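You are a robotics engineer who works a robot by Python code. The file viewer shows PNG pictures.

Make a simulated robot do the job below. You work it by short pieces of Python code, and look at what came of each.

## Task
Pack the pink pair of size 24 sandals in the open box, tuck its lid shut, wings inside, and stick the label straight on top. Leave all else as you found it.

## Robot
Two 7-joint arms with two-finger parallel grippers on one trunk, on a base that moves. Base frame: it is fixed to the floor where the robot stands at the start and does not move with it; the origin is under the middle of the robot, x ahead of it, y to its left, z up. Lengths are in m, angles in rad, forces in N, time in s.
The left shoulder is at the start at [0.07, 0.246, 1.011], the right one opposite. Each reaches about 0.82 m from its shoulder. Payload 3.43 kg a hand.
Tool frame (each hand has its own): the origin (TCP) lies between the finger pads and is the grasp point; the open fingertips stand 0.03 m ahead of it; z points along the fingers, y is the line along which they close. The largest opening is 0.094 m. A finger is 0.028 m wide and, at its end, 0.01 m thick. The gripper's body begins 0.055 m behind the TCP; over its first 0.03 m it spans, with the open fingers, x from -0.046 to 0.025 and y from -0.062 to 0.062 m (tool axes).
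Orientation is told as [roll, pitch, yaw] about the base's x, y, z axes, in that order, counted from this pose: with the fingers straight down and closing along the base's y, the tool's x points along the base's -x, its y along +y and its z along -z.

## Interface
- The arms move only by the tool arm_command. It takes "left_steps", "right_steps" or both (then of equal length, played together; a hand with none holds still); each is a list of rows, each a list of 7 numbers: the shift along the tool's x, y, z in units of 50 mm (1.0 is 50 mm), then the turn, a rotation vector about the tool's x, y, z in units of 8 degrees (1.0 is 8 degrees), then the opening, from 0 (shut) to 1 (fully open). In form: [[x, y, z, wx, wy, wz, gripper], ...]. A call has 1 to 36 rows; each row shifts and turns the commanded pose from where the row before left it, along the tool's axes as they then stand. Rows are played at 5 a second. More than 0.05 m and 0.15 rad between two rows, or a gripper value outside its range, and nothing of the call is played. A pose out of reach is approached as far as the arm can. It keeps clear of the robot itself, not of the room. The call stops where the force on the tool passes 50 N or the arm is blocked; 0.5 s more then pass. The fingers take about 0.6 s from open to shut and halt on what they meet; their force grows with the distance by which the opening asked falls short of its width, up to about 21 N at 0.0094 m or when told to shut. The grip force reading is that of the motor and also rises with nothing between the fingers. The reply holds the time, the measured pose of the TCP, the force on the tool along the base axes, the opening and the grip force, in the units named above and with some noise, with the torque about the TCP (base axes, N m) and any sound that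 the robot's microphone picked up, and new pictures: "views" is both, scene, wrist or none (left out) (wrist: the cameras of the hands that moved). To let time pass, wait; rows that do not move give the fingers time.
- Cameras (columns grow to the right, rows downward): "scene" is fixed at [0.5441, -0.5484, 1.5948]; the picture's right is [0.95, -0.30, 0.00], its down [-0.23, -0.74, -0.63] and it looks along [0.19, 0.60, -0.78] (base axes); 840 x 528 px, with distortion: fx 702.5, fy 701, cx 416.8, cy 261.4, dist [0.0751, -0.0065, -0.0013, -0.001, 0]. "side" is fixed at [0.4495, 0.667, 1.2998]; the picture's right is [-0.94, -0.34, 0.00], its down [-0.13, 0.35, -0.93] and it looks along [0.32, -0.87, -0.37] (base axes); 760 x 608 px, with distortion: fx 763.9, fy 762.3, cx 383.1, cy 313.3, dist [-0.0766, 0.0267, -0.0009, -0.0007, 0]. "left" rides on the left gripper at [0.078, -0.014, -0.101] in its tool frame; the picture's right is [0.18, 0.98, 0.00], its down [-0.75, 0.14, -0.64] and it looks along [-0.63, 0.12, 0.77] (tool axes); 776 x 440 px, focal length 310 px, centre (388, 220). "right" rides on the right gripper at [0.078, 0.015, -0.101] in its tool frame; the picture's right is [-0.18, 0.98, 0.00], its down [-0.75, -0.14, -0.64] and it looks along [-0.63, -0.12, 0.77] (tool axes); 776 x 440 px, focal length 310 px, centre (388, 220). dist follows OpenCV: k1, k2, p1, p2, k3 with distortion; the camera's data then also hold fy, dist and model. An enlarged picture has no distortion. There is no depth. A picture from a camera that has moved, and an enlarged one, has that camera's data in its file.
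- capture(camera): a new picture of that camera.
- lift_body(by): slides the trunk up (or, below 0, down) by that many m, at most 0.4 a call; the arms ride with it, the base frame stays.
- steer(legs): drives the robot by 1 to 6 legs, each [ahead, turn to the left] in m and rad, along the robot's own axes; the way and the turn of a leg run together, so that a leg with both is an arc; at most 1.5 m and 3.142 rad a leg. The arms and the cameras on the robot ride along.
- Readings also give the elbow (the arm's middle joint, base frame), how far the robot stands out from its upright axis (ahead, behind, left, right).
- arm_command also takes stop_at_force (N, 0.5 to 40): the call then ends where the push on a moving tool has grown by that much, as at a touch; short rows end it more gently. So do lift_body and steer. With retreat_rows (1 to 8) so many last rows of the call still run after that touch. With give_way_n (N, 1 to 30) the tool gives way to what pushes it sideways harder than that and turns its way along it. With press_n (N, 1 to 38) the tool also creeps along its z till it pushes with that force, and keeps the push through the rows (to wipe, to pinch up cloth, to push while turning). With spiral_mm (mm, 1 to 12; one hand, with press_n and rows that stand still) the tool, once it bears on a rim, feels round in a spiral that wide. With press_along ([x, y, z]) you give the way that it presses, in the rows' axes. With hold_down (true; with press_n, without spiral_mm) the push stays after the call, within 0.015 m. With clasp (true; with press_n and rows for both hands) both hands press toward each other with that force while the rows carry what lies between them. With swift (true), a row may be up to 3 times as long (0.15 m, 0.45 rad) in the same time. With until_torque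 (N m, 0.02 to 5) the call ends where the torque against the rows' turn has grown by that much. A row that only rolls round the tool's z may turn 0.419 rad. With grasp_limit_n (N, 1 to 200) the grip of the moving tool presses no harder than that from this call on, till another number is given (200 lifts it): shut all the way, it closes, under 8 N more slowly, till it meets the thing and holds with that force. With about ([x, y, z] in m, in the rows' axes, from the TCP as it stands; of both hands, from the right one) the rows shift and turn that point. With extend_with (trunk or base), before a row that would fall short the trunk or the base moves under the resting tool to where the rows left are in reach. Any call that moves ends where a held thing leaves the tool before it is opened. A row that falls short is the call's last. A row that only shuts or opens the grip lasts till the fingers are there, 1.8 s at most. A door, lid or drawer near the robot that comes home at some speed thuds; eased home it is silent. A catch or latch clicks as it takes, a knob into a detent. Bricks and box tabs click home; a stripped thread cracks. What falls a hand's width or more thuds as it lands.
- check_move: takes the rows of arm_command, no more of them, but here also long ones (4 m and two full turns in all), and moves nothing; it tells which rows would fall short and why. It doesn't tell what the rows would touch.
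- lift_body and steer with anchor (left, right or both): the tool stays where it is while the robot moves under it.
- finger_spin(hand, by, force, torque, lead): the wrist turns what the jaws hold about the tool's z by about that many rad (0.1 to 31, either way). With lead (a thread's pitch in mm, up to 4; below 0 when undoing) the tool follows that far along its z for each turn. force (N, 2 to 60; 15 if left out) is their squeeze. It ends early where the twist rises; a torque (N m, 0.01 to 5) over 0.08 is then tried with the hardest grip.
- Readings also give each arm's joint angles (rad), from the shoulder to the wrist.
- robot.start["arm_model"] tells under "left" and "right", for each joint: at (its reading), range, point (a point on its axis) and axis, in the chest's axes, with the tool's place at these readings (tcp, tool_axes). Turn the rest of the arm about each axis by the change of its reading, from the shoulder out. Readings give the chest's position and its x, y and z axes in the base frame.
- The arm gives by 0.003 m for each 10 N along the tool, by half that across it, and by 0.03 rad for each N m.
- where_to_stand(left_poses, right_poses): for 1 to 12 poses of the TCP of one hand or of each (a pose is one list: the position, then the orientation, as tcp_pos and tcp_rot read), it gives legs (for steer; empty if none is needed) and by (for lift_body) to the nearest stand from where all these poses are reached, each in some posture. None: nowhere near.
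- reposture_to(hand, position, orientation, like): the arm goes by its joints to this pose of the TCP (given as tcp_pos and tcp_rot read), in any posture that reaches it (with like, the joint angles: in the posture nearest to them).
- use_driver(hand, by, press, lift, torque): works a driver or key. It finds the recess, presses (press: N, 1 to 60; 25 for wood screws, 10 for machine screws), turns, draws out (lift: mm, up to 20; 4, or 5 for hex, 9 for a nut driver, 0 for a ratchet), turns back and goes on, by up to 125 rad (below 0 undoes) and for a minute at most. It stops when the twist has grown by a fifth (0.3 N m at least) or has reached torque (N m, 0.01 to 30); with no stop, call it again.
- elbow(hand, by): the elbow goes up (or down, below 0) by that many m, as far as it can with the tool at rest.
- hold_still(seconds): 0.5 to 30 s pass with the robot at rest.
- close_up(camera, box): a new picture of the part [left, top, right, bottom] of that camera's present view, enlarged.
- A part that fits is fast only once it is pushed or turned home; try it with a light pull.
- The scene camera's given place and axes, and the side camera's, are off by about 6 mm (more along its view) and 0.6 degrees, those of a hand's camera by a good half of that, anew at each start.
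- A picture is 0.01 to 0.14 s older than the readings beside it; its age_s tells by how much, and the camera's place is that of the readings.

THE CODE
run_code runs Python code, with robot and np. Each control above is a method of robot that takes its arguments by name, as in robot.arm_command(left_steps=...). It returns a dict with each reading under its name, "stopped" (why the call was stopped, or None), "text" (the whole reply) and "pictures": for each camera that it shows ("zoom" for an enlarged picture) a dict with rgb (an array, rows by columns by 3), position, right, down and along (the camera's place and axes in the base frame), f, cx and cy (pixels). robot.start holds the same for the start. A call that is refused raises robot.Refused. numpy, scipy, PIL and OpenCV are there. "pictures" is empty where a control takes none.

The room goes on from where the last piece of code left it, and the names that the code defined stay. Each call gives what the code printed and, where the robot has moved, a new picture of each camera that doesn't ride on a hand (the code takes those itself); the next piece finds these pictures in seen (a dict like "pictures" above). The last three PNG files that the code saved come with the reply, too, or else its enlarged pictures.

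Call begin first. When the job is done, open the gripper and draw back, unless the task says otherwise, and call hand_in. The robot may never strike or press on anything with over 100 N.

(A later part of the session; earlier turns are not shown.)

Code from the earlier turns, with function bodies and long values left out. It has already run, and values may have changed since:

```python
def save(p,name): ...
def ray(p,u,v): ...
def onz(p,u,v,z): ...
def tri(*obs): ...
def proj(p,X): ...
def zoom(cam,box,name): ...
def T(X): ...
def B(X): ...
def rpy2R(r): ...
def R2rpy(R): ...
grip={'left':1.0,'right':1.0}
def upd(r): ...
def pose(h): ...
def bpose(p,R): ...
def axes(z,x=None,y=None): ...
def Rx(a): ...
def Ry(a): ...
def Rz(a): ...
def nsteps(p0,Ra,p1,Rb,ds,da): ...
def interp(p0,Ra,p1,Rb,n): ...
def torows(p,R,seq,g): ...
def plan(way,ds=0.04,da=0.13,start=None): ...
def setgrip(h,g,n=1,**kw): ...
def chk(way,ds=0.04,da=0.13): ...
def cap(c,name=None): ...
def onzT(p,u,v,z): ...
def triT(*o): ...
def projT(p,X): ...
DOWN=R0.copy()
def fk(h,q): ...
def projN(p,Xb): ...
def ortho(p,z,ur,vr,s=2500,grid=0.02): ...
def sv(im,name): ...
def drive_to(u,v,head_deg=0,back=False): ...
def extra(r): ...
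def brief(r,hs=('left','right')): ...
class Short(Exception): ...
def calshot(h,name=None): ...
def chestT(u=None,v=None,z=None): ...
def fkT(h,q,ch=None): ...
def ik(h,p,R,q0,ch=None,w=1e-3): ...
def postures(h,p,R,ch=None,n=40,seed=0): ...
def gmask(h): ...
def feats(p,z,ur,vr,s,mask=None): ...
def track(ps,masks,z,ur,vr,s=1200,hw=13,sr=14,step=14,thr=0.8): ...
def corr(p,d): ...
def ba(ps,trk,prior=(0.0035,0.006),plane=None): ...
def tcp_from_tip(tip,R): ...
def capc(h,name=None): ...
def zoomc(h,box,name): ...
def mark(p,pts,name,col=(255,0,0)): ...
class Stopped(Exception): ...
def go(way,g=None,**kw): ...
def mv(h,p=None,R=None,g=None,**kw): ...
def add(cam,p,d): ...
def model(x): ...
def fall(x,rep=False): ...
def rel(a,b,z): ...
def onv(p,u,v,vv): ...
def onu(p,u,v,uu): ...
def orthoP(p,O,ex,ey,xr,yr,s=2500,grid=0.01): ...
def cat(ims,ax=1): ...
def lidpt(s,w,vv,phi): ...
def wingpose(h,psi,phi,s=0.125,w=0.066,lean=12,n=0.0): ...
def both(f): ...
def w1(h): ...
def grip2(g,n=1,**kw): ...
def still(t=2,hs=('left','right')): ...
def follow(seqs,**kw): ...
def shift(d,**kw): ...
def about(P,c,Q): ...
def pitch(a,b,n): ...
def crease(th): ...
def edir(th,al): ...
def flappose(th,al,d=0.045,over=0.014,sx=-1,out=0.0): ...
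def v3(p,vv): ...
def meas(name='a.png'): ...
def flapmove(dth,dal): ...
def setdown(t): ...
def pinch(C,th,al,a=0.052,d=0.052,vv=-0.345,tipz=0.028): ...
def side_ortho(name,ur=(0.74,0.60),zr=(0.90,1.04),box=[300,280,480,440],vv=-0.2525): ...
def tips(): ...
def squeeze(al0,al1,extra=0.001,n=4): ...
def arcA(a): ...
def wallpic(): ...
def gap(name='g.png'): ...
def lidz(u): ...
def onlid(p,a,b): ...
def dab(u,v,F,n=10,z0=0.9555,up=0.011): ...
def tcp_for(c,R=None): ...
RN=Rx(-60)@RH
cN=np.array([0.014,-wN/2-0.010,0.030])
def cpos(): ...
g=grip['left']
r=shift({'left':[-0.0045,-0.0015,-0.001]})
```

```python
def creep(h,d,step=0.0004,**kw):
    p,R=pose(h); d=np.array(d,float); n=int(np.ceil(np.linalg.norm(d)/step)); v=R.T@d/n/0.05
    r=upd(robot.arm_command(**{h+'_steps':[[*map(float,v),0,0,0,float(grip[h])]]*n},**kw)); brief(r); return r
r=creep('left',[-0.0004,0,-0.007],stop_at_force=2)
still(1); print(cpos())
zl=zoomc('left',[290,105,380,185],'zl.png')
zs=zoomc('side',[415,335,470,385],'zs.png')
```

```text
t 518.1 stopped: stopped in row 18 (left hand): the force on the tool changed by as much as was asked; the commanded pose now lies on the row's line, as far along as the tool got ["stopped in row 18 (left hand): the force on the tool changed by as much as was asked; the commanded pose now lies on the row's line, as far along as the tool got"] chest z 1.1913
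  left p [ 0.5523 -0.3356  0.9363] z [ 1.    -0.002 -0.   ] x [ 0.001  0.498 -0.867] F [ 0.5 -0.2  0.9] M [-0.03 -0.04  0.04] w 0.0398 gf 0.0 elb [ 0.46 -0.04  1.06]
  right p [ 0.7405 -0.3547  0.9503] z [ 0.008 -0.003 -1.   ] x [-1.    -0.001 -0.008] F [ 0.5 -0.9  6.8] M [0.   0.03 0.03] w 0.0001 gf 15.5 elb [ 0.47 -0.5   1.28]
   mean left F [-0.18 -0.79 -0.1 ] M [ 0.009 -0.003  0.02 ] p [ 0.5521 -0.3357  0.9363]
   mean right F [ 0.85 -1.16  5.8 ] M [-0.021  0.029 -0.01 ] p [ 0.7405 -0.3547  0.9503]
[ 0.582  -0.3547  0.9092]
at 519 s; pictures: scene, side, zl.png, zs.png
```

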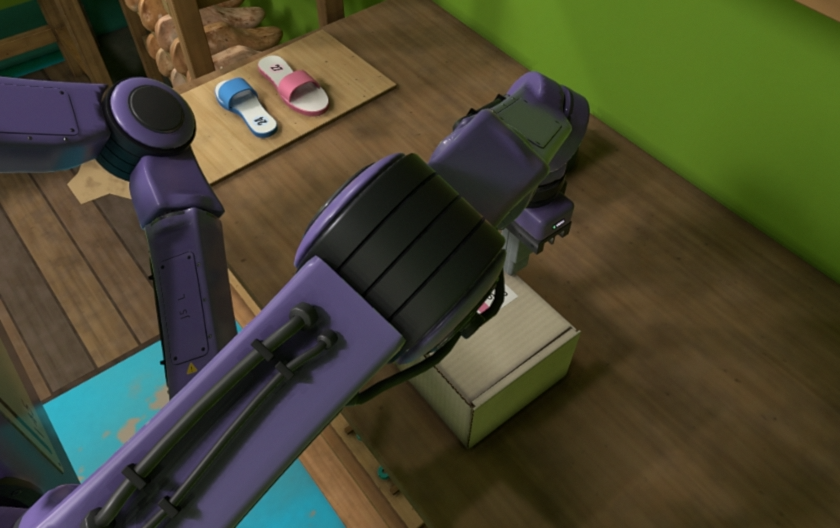

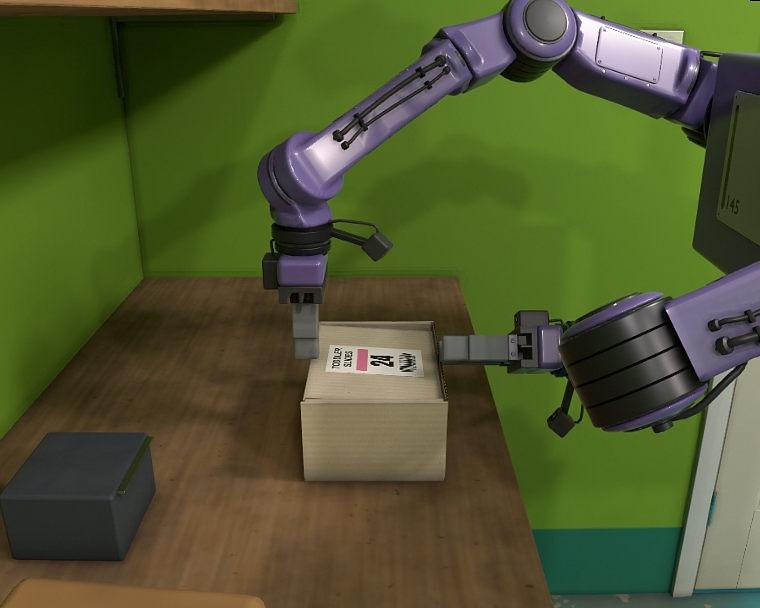

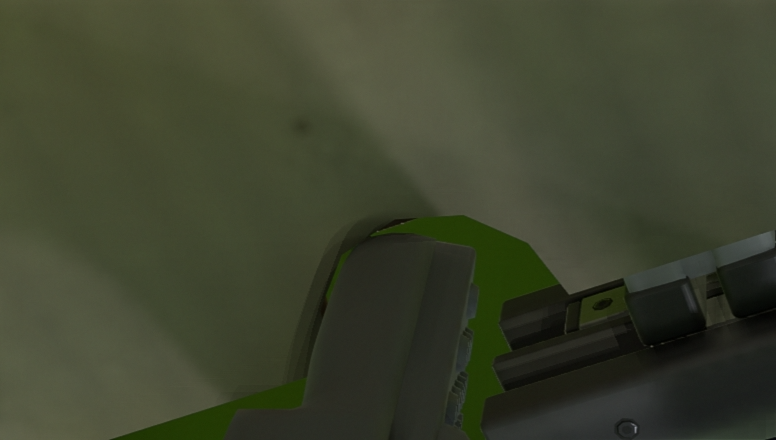

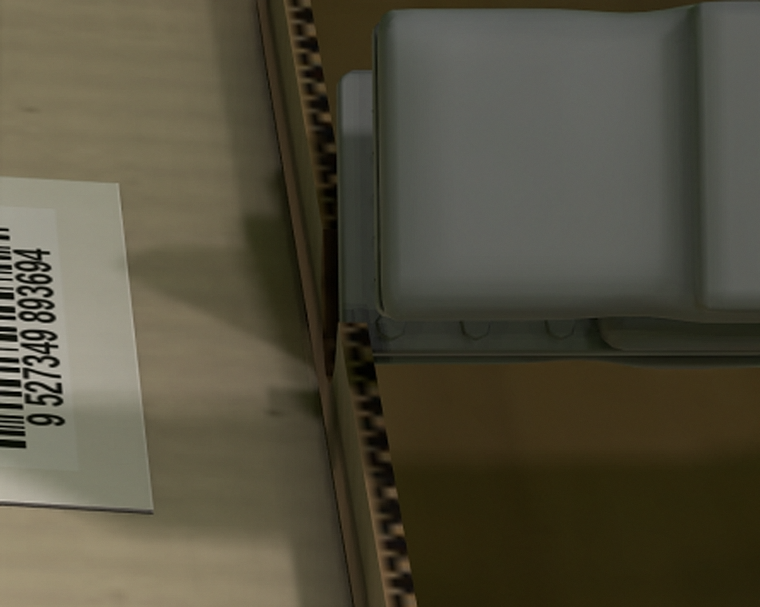

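```python
r=creep('left',[0.0003,0.0016,-0.0008],step=0.0005)
still(0.8,('left',)); print(cpos())
zl=zoomc('left',[305,120,370,175],'zl.png')
zs0=zoomc('side',[415,335,470,385],'zs.png')
```

```text
t 520.0 stopped: None [] chest z 1.1914
  left p [ 0.552  -0.3353  0.9361] z [ 1.    -0.003  0.   ] x [ 0.001  0.497 -0.868] F [ 0.1 -0.7  1.4] M [-0.05 -0.07 -0.04] w 0.0399 gf 0.1 elb [ 0.46 -0.04  1.06]
  right p [ 0.7405 -0.3547  0.9503] z [ 0.008 -0.003 -1.   ] x [-1.    -0.001 -0.008] F [ 0.3 -0.6  6.1] M [-0.01  0.04  0.01] w 0.0001 gf 15.6 elb [ 0.47 -0.5   1.28]
   mean left F [-0.51 -1.09  2.  ] M [-0.097 -0.06  -0.06 ] p [ 0.552  -0.3352  0.936 ]
[ 0.582  -0.3544  0.909 ]
at 521 s; pictures: scene, side, zl.png, zs.png
```

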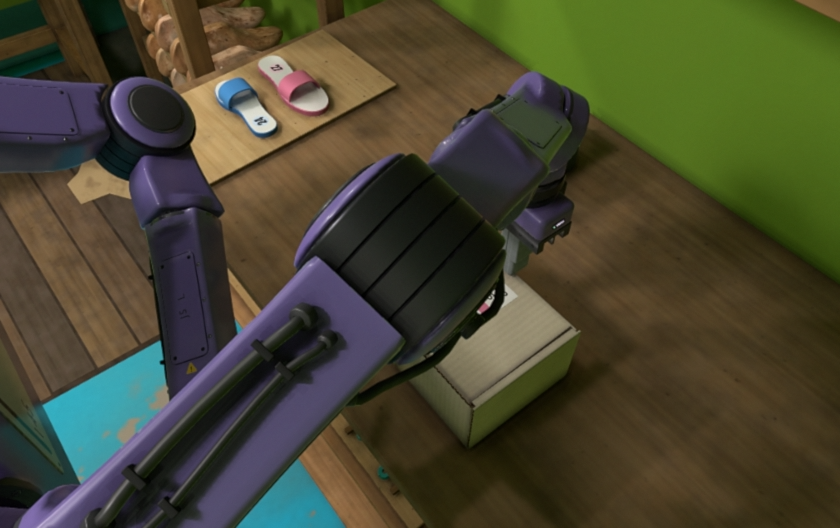

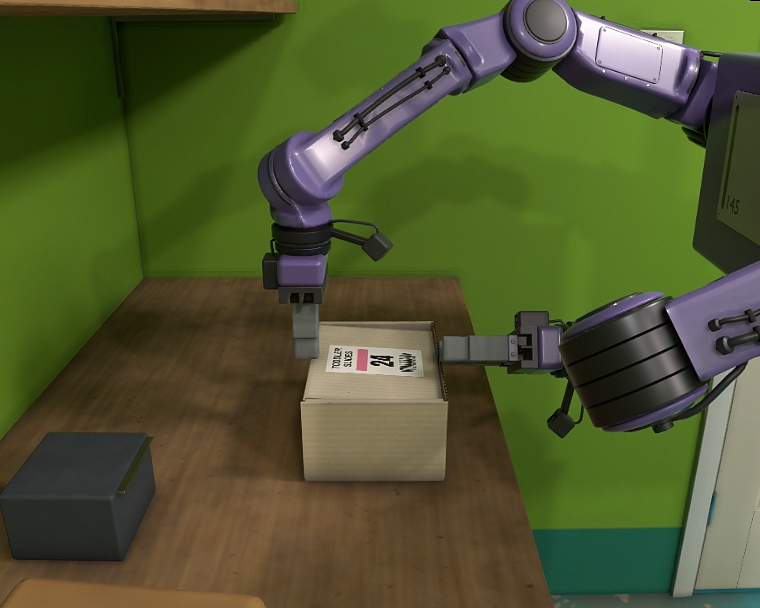

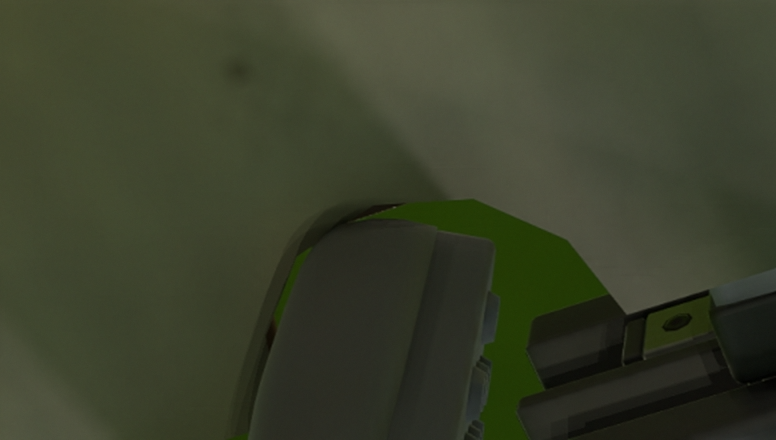

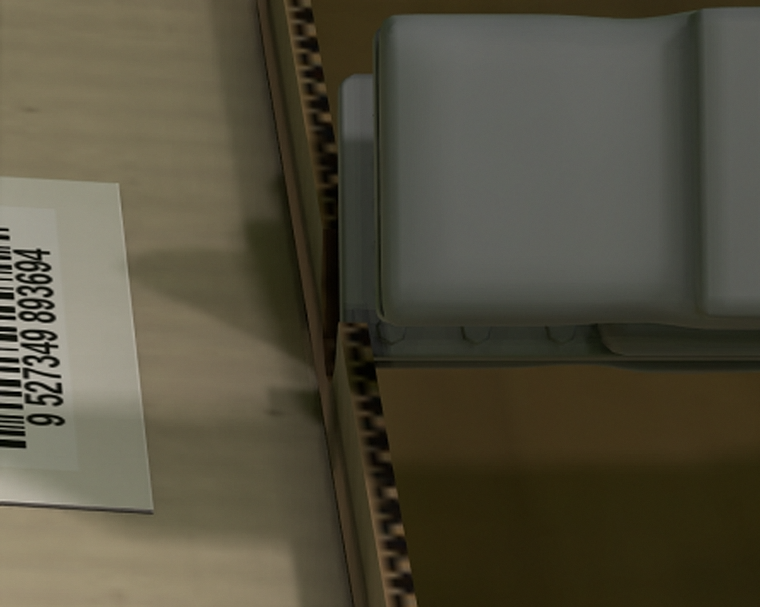

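```python
r=creep('left',[0,0,0.0004],step=0.0004)
r=upd(robot.arm_command(left_steps=[[0,0,0,0,0,0,grip['left']]]*10,press_n=3)); brief(r); print(r.get('left_mean force'))
still(1); print(cpos())
zl=zoomc('left',[305,120,370,175],'zl.png')
zs1=zoomc('side',[415,335,470,385],'zs.png')
```

```text
t 521.4 stopped: None [] chest z 1.1913
  left p [ 0.5521 -0.3346  0.9349] z [ 1.    -0.003 -0.001] x [ 0.001  0.498 -0.867] F [ 0.  -0.8 -0.3] M [-0.01 -0.01 -0.01] w 0.0399 gf 0.1 elb [ 0.46 -0.04  1.06]
  right p [ 0.7405 -0.3547  0.9503] z [ 0.008 -0.003 -1.   ] x [-1.    -0.001 -0.008] F [ 0.5 -0.8  6.8] M [-0.02  0.07 -0.02] w 0.0001 gf 15.5 elb [ 0.47 -0.5   1.28]
t 523.6 stopped: None [] chest z 1.1914
  left p [ 0.5551 -0.3354  0.9363] z [ 1.    -0.004 -0.002] x [ 0.     0.5   -0.866] F [-1.  -0.6 -0.4] M [-0.04  0.03  0.01] w 0.0399 gf 0.0 elb [ 0.47 -0.04  1.06]
  right p [ 0.7405 -0.3547  0.9503] z [ 0.009 -0.003 -1.   ] x [-1.    -0.001 -0.009] F [-0.  -0.1  6.5] M [-0.01  0.04  0.  ] w 0.0001 gf 15.7 elb [ 0.47 -0.5   1.28]
[-1.62, -0.75, 0.34]
   mean left F [-0.13 -0.06  0.  ] M [ 0.003  0.009 -0.04 ] p [ 0.5551 -0.3354  0.9363]
   mean right F [-0.42 -0.27  5.8 ] M [-0.028  0.01   0.01 ] p [ 0.7405 -0.3547  0.9503]
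[ 0.585  -0.3544  0.9091]
at 525 s; pictures: scene, side, zl.png, zs.png
```

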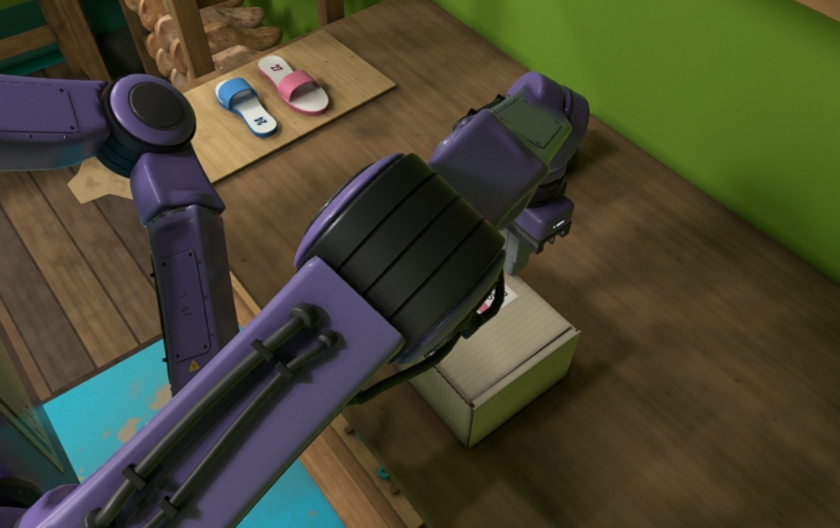

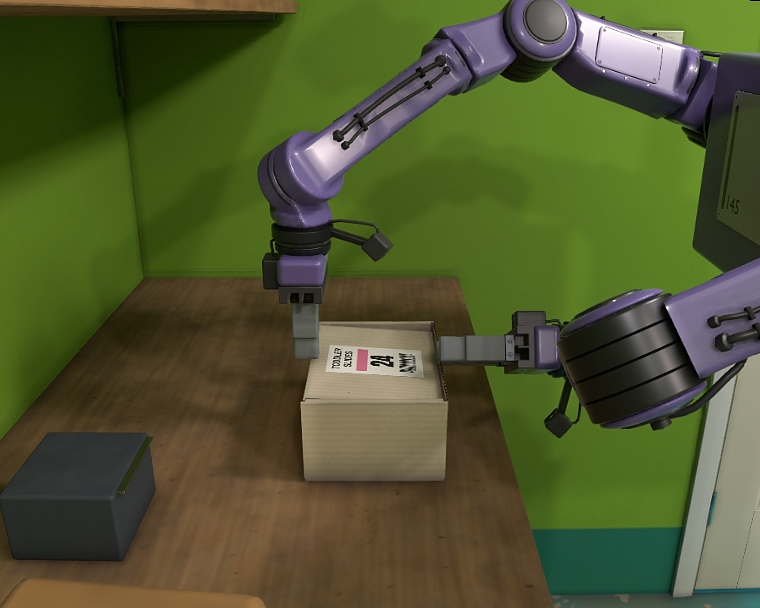

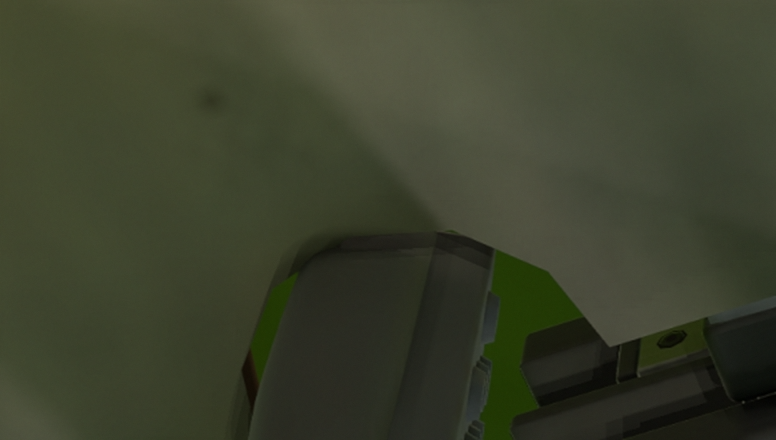

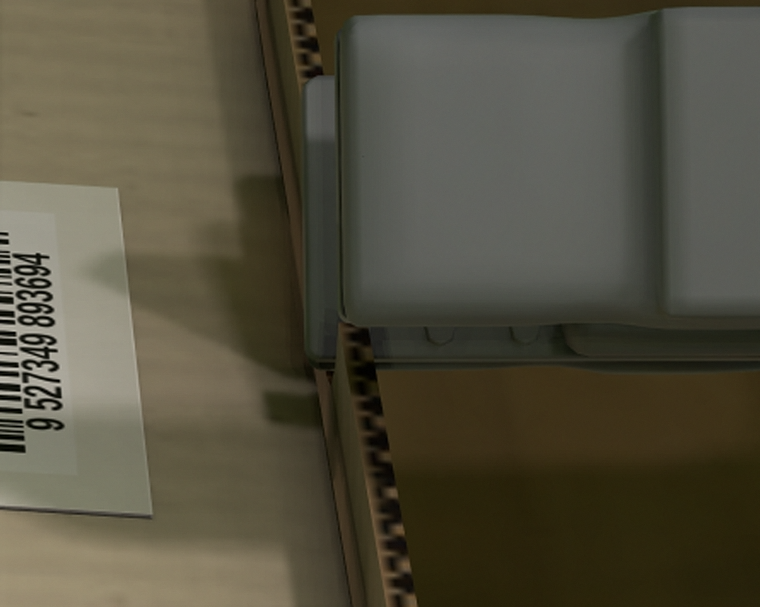

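```python
p,R=pose('left'); v=R.T@np.array([0,0,0.0003])/0.05
rows=[[0,0,0,0,0,0,grip['left']]]*3+[[*map(float,v),0,0,0,grip['left']]]*10
r=upd(robot.arm_command(left_steps=rows,press_n=3)); brief(r); print(r.get('left_mean force'))
print(cpos())
zl=zoomc('left',[305,120,370,175],'zl.png')
zs2=zoomc('side',[415,335,470,385],'zs.png')
```

```text
t 527.4 stopped: None [] chest z 1.1914
  left p [ 0.5559 -0.3353  0.9385] z [ 1.    -0.005 -0.005] x [-0.002  0.501 -0.865] F [-3.5 -0.1 -1. ] M [-0.02  0.08 -0.04] w 0.0402 gf 0.0 elb [ 0.47 -0.04  1.07]
  right p [ 0.7411 -0.3554  0.951 ] z [ 0.01  -0.002 -1.   ] x [-1.   -0.   -0.01] F [ 2.3 -0.1  5.5] M [-0.01 -0.05  0.01] w 0.0001 gf 15.2 elb [ 0.47 -0.5   1.28]
None
[ 0.5857 -0.3544  0.9112]
at 527 s; pictures: scene, side, zl.png, zs.png
```

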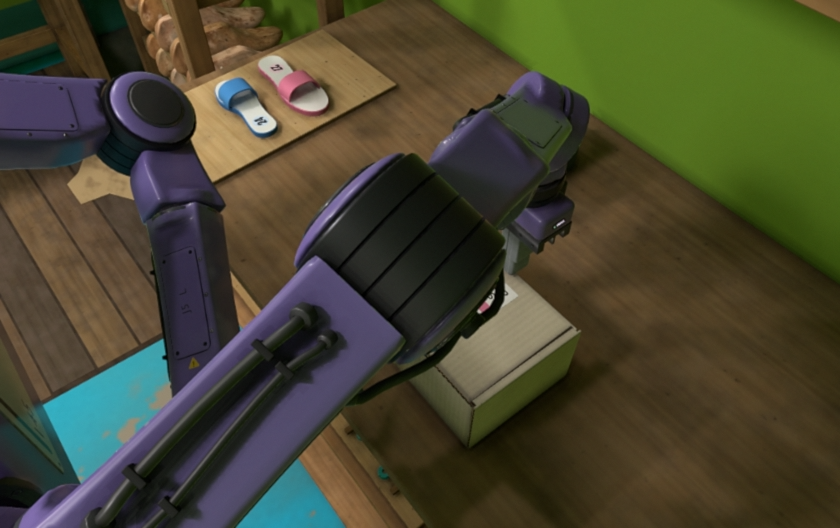

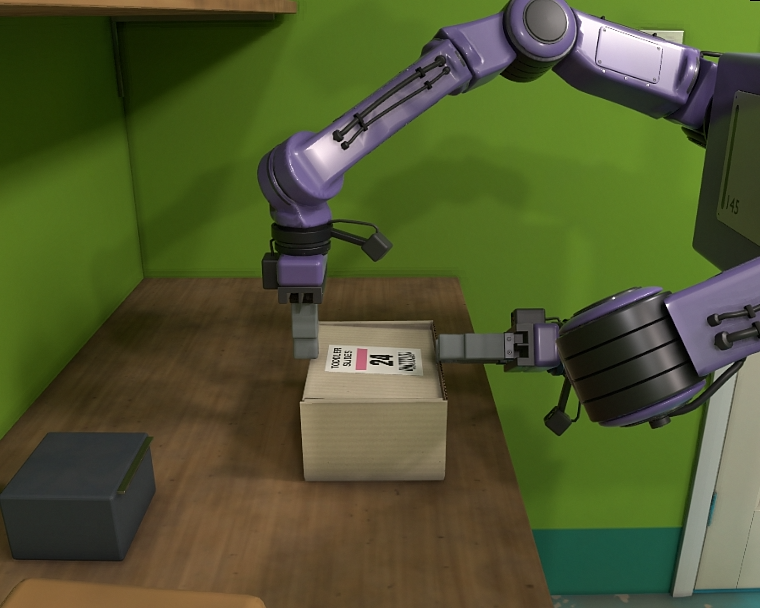

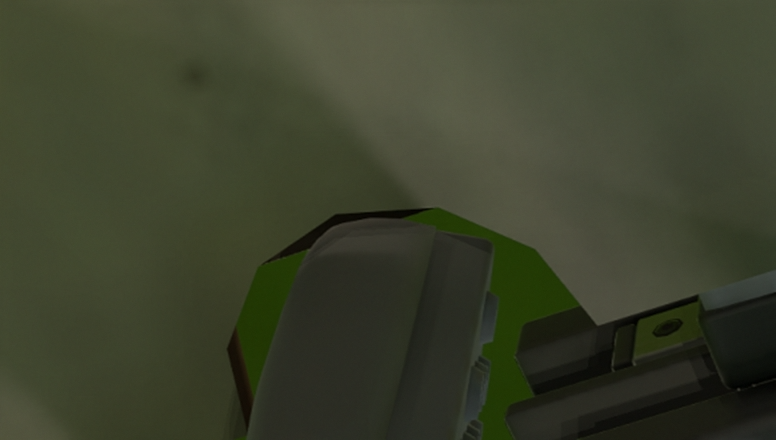

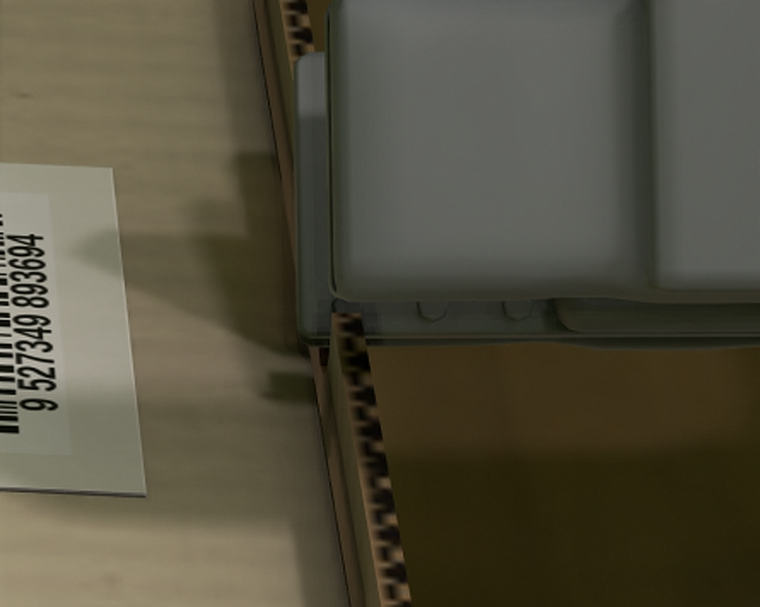

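```python
rows=[[*map(float,v),0,0,0,grip['left']]]*13
r=upd(robot.arm_command(left_steps=rows,press_n=3)); brief(r)
print(cpos())
zs3=zoomc('side',[415,335,470,385],'zs.png')
zs=zoomc('side',[305,305,465,395],'zs2.png')
```

```text
t 530.3 stopped: None [] chest z 1.1914
  left p [ 0.5558 -0.335   0.9433] z [ 1.    -0.006 -0.005] x [-0.001  0.498 -0.867] F [-3.8 -1.5 -1.8] M [-0.01  0.09 -0.07] w 0.0401 gf 0.6 elb [ 0.47 -0.04  1.07]
  right p [ 0.7412 -0.3554  0.9511] z [ 0.01  -0.002 -1.   ] x [-1.   -0.   -0.01] F [ 3.2 -0.9  6.1] M [-0.04 -0.04  0.  ] w 0.0001 gf 15.3 elb [ 0.47 -0.5   1.28]
[ 0.5856 -0.3542  0.9161]
at 530 s; pictures: scene, side, zs.png, zs2.png
```

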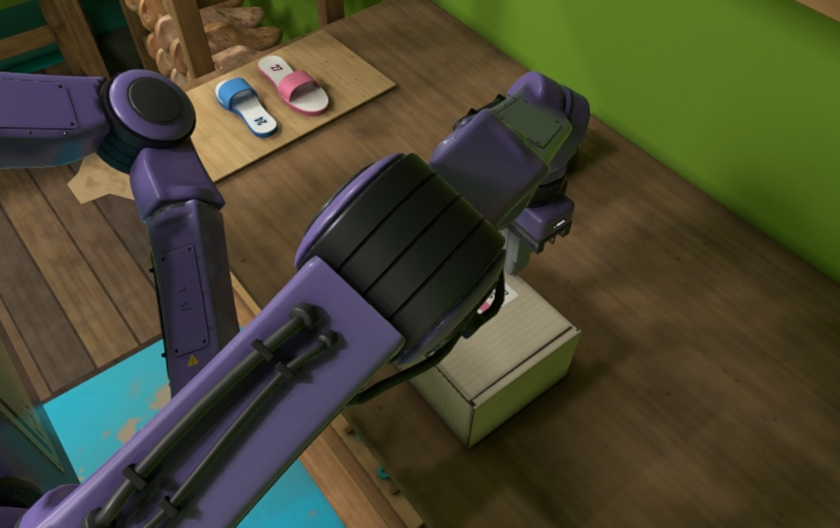

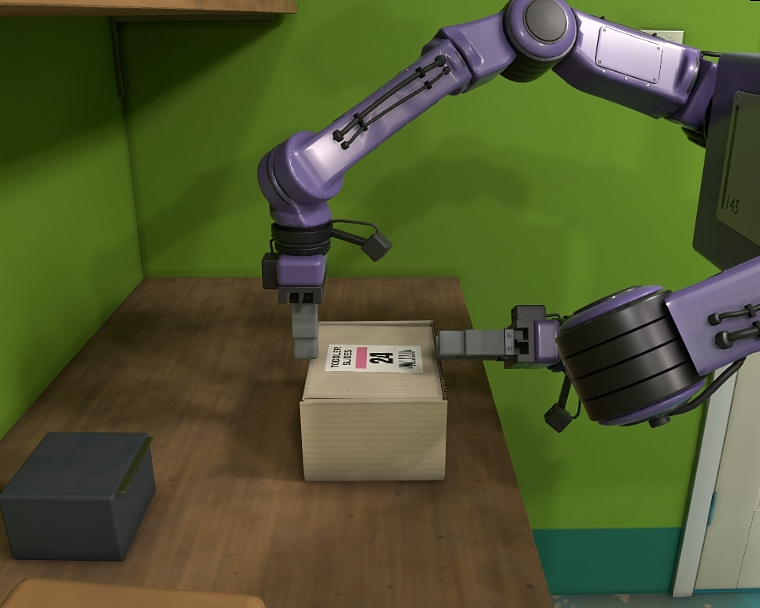

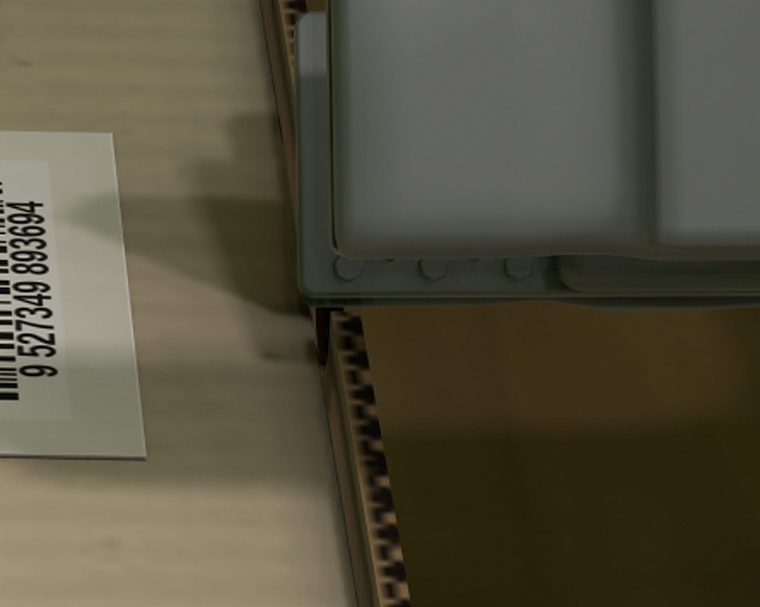

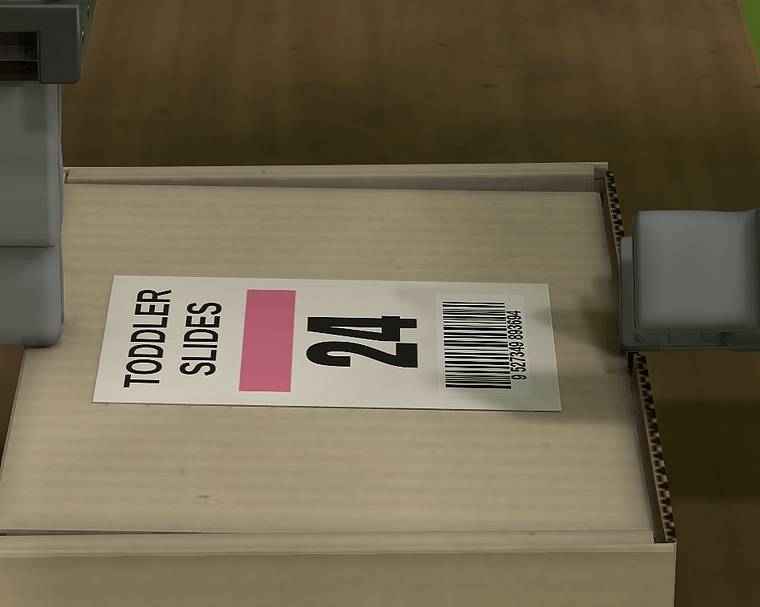

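```python
r=creep('left',[-0.003,0,0],step=0.0006)
r=creep('left',[0,0,-0.0035],step=0.0007)
still(0.6); print(cpos())
zs4=zoomc('side',[415,335,470,385],'zs.png')
zl=zoomc('left',[305,120,370,175],'zl.png')
```

```text
t 531.8 stopped: None [] chest z 1.1914
  left p [ 0.5529 -0.3344  0.9447] z [ 1.    -0.002 -0.002] x [-0.     0.501 -0.865] F [0.1 1.1 0.2] M [ 0.    0.   -0.01] w 0.0398 gf 0.0 elb [ 0.47 -0.03  1.06]
  right p [ 0.7409 -0.3537  0.9511] z [ 0.006 -0.002 -1.   ] x [-1.     0.001 -0.006] F [ 0.4 -1.4  5.6] M [-0.01  0.06  0.01] w 0.0001 gf 15.4 elb [ 0.47 -0.5   1.28]
t 533.9 stopped: None [] chest z 1.1914
  left p [ 0.5544 -0.3358  0.9388] z [ 1.    -0.002 -0.001] x [ 0.     0.498 -0.867] F [-1.8 -0.4  0.6] M [-0.05 -0.   -0.11] w 0.0397 gf 0.1 elb [ 0.46 -0.04  1.06]
  right p [ 0.7409 -0.3537  0.9511] z [ 0.007 -0.002 -1.   ] x [-1.    -0.001 -0.007] F [ 0.9 -0.4  5.7] M [0.02 0.02 0.  ] w 0.0001 gf 15.7 elb [ 0.47 -0.5   1.28]
   mean left F [-1.81 -0.3   0.4 ] M [-0.073  0.005 -0.08 ] p [ 0.5544 -0.3357  0.9386]
   mean right F [1.87 0.17 5.7 ] M [ 0.015 -0.016  0.03 ] p [ 0.7409 -0.3537  0.9511]
[ 0.5843 -0.3548  0.9115]
at 534 s; pictures: scene, side, zs.png, zl.png
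```

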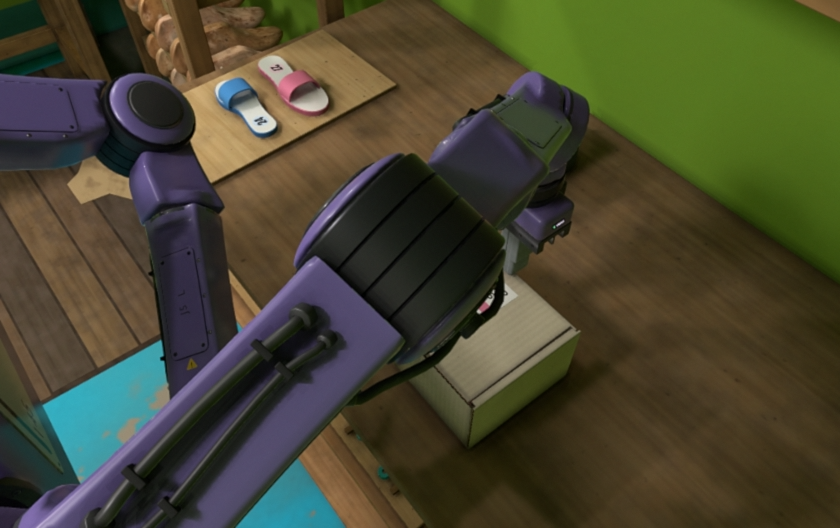

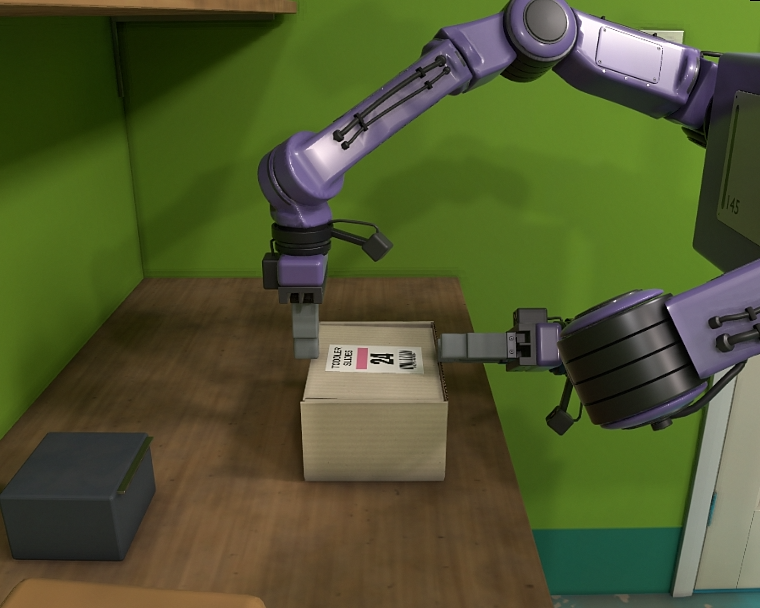

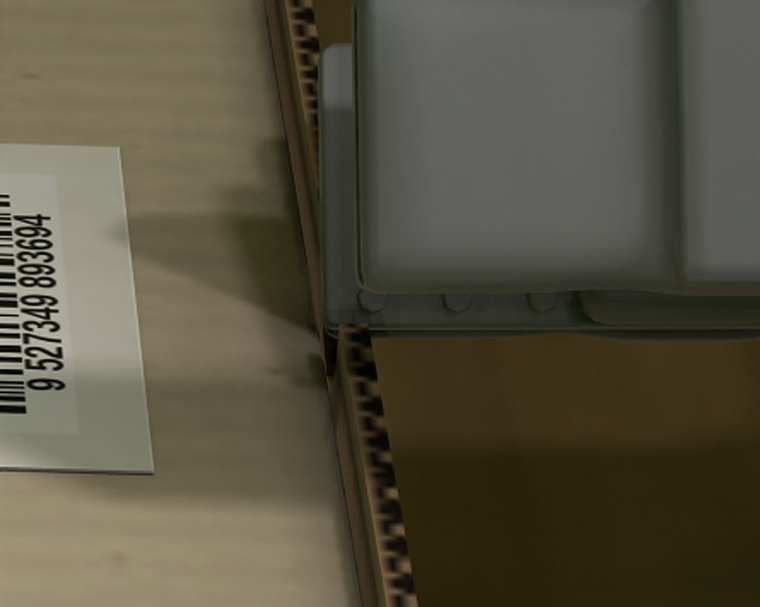

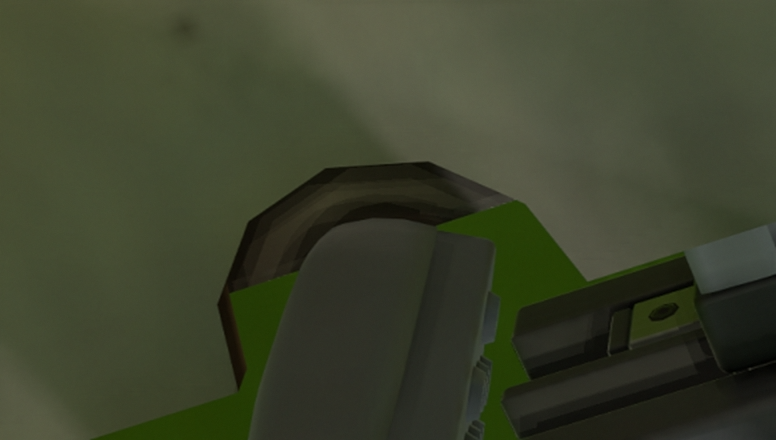

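```python
rows=[[0,0,0,0,0,0,grip['left']]]*2+[[*map(float,v),0,0,0,grip['left']]]*13
r=upd(robot.arm_command(left_steps=rows,press_n=3)); brief(r)
print(cpos())
zs3=zoomc('side',[415,335,470,385],'zs.png')
zs=zoomc('side',[305,305,465,395],'zs2.png')
```

```text
t 537.6 stopped: None [] chest z 1.1914
  left p [ 0.5557 -0.3353  0.9442] z [ 1.    -0.005 -0.004] x [-0.001  0.5   -0.866] F [-3.1 -0.4 -0.3] M [-0.03  0.13 -0.08] w 0.0404 gf 0.9 elb [ 0.46 -0.04  1.07]
  right p [ 0.741  -0.355   0.9507] z [ 0.01  -0.003 -1.   ] x [-1.     0.002 -0.01 ] F [2.3 0.4 6.4] M [-0.   -0.03  0.01] w 0.0001 gf 15.0 elb [ 0.47 -0.5   1.28]
[ 0.5855 -0.3544  0.9169]
at 538 s; pictures: scene, side, zs.png, zs2.png
```

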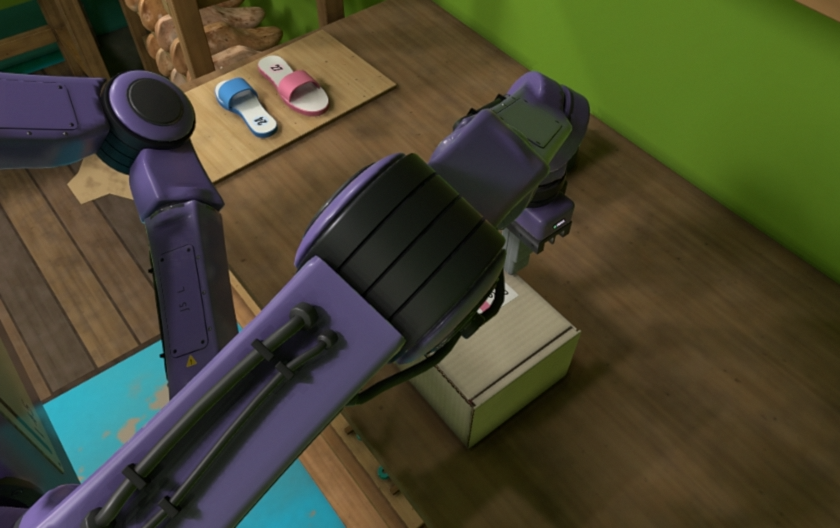

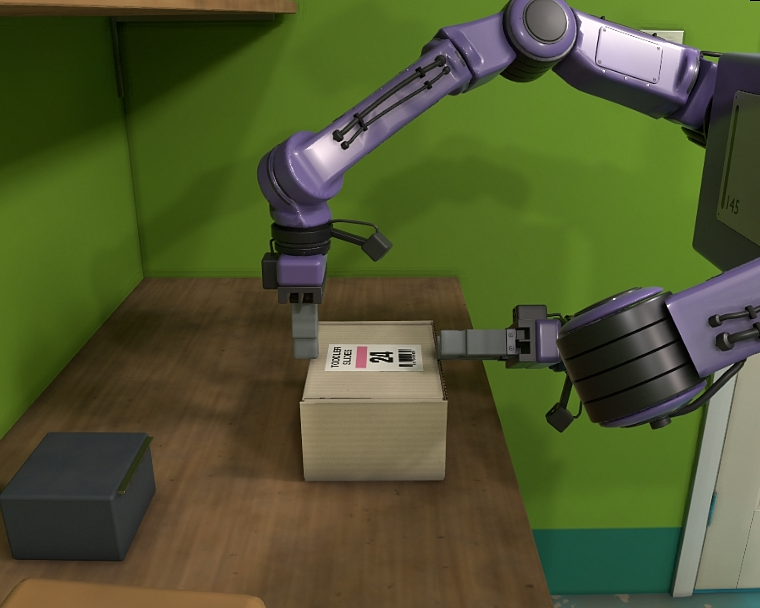

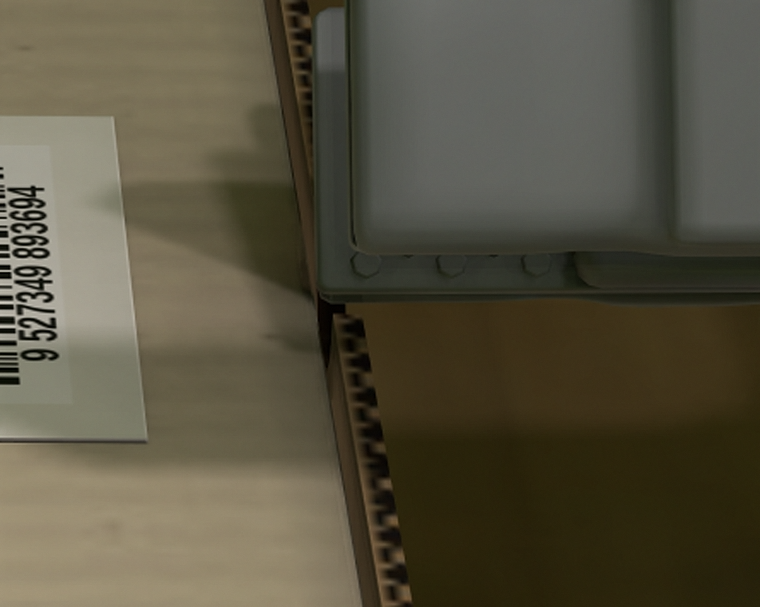

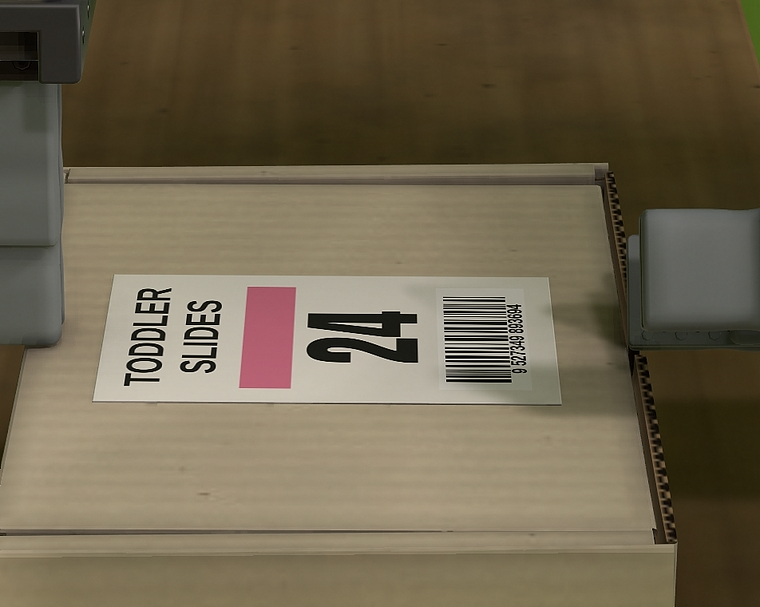

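```python
r=creep('left',[-0.004,0,0],step=0.0008)
r=creep('left',[0,0,-0.002],step=0.0007)
print(cpos())
r=shift({'right':[0,0,0.012]})
r=mv('right',[0.662,-0.353,0.962],DOWN,ds=0.012)
r=mv('right',[0.662,-0.353,0.954],DOWN,ds=0.003)
print(cpos())
zs5=zoomc('side',[415,335,470,385],'zs.png')
zsA=zoomc('side',[305,305,465,395],'zs2.png')
```

```text
t 539.0 stopped: None [] chest z 1.1914
  left p [ 0.5523 -0.3346  0.9441] z [ 1.    -0.001 -0.002] x [-0.001  0.498 -0.867] F [-0.3  1.2  0.1] M [-0.01 -0.01  0.03] w 0.04 gf 0.2 elb [ 0.47 -0.04  1.06]
  right p [ 0.7405 -0.355   0.9507] z [ 0.007 -0.002 -1.   ] x [-1.    -0.001 -0.007] F [0.9 0.3 6.4] M [-0.01  0.03  0.02] w 0.0001 gf 15.0 elb [ 0.47 -0.5   1.28]
t 539.8 stopped: None [] chest z 1.1914
  left p [ 0.5531 -0.3341  0.9433] z [ 1.    -0.004 -0.001] x [ 0.001  0.5   -0.866] F [-0.4 -0.1  0. ] M [ 0.    0.   -0.02] w 0.04 gf 0.0 elb [ 0.46 -0.04  1.07]
  right p [ 0.7405 -0.355   0.9507] z [ 0.007 -0.002 -1.   ] x [-1.    -0.001 -0.007] F [ 0.3 -0.2  6.1] M [-0.03  0.07 -0.01] w 0.0001 gf 15.6 elb [ 0.47 -0.5   1.28]
[ 0.5829 -0.3532  0.9161]
t 540.9 stopped: None [] chest z 1.1909
  right p [ 0.7412 -0.3552  0.9593] z [ 0.006 -0.002 -1.   ] x [-1.    -0.    -0.006] F [0.1 0.1 0.2] M [-0.01 -0.01 -0.04] w 0.0001 gf 15.4 elb [ 0.47 -0.5   1.29]
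t 542.9 stopped: None [] chest z 1.191
  right p [ 0.6607 -0.3537  0.9633] z [-0.003 -0.005 -1.   ] x [-1.     0.007  0.003] F [-0.4  0.9 -0.5] M [-0.02 -0.02 -0.01] w 0.0001 gf 15.1 elb [ 0.44 -0.51  1.35]
t 544.0 stopped: None [] chest z 1.191
  right p [ 0.6628 -0.3517  0.9535] z [-0.002  0.003 -1.   ] x [-1.    -0.     0.002] F [-0.4 -0.2  0. ] M [-0.03  0.01 -0.01] w 0.0001 gf 15.6 elb [ 0.44 -0.51  1.35]
[ 0.5832 -0.3543  0.9151]
at 544 s; pictures: scene, side, zs.png, zs2.png
```

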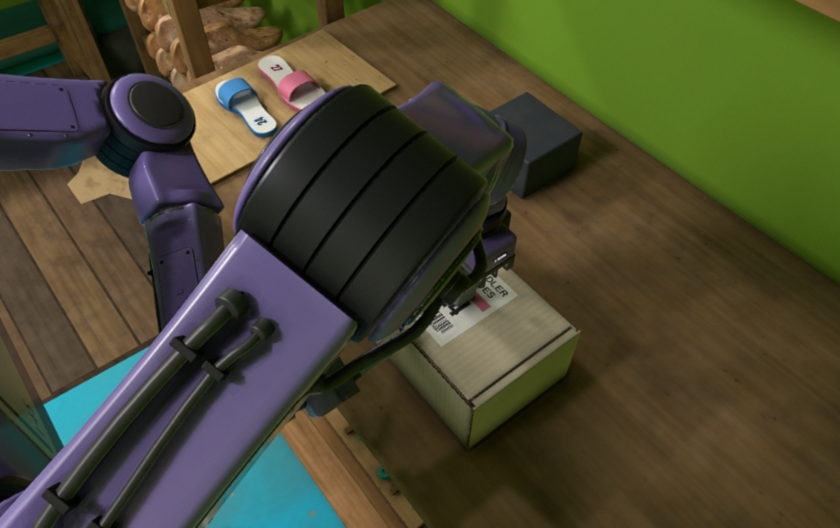

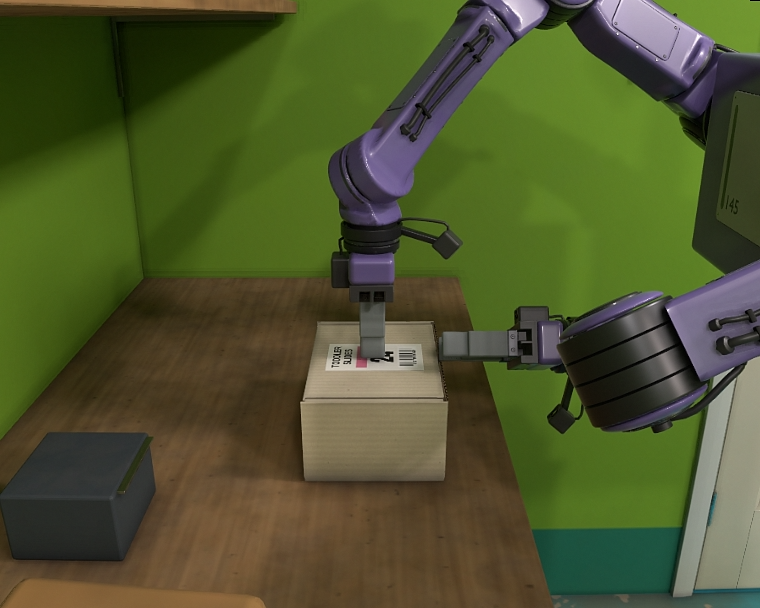

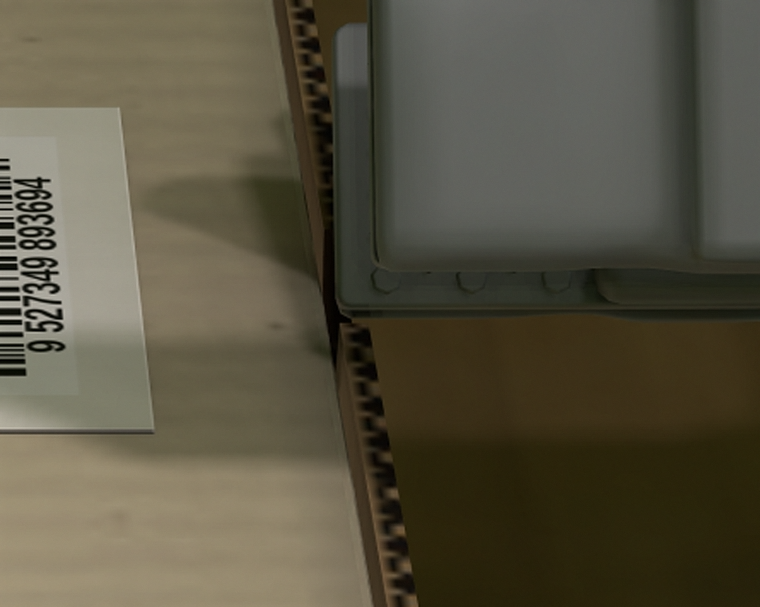

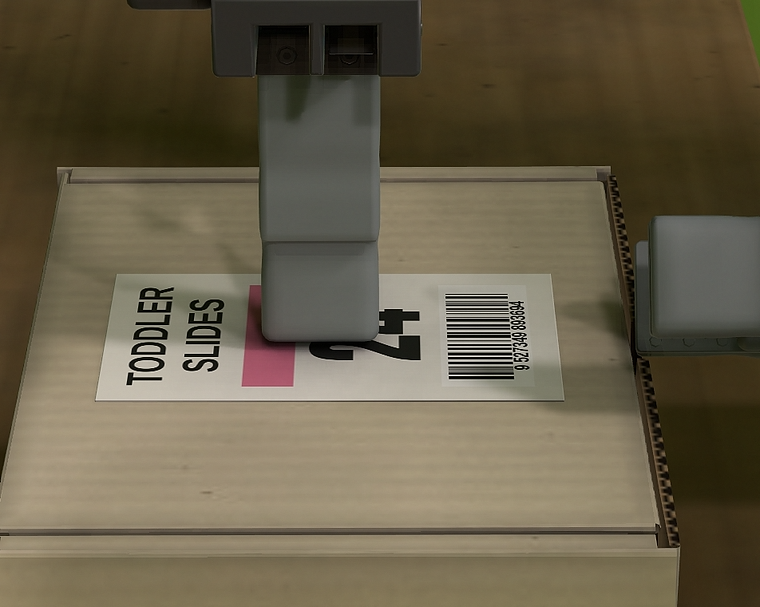

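```python
still(10)
zs6=zoomc('side',[415,335,470,385],'zs.png')
a=np.asarray(zs5['rgb']).astype(float).mean(2);b=np.asarray(zs6['rgb']).astype(float).mean(2)
def edge(im):
    c=im[400:470,20:130].mean(1); return 400+int(np.argmin(c))
print(edge(a),edge(b))
```

```text
mean left F [-0.29 -0.21 -0.1 ] M [0.029 0.021 0.01 ] p [ 0.5532 -0.3352  0.9423]
   mean right F [ 0.08 -0.35  0.2 ] M [0.022 0.003 0.   ] p [ 0.6628 -0.3517  0.9535]
433 433
at 554 s; pictures: scene, side, zs.png
```

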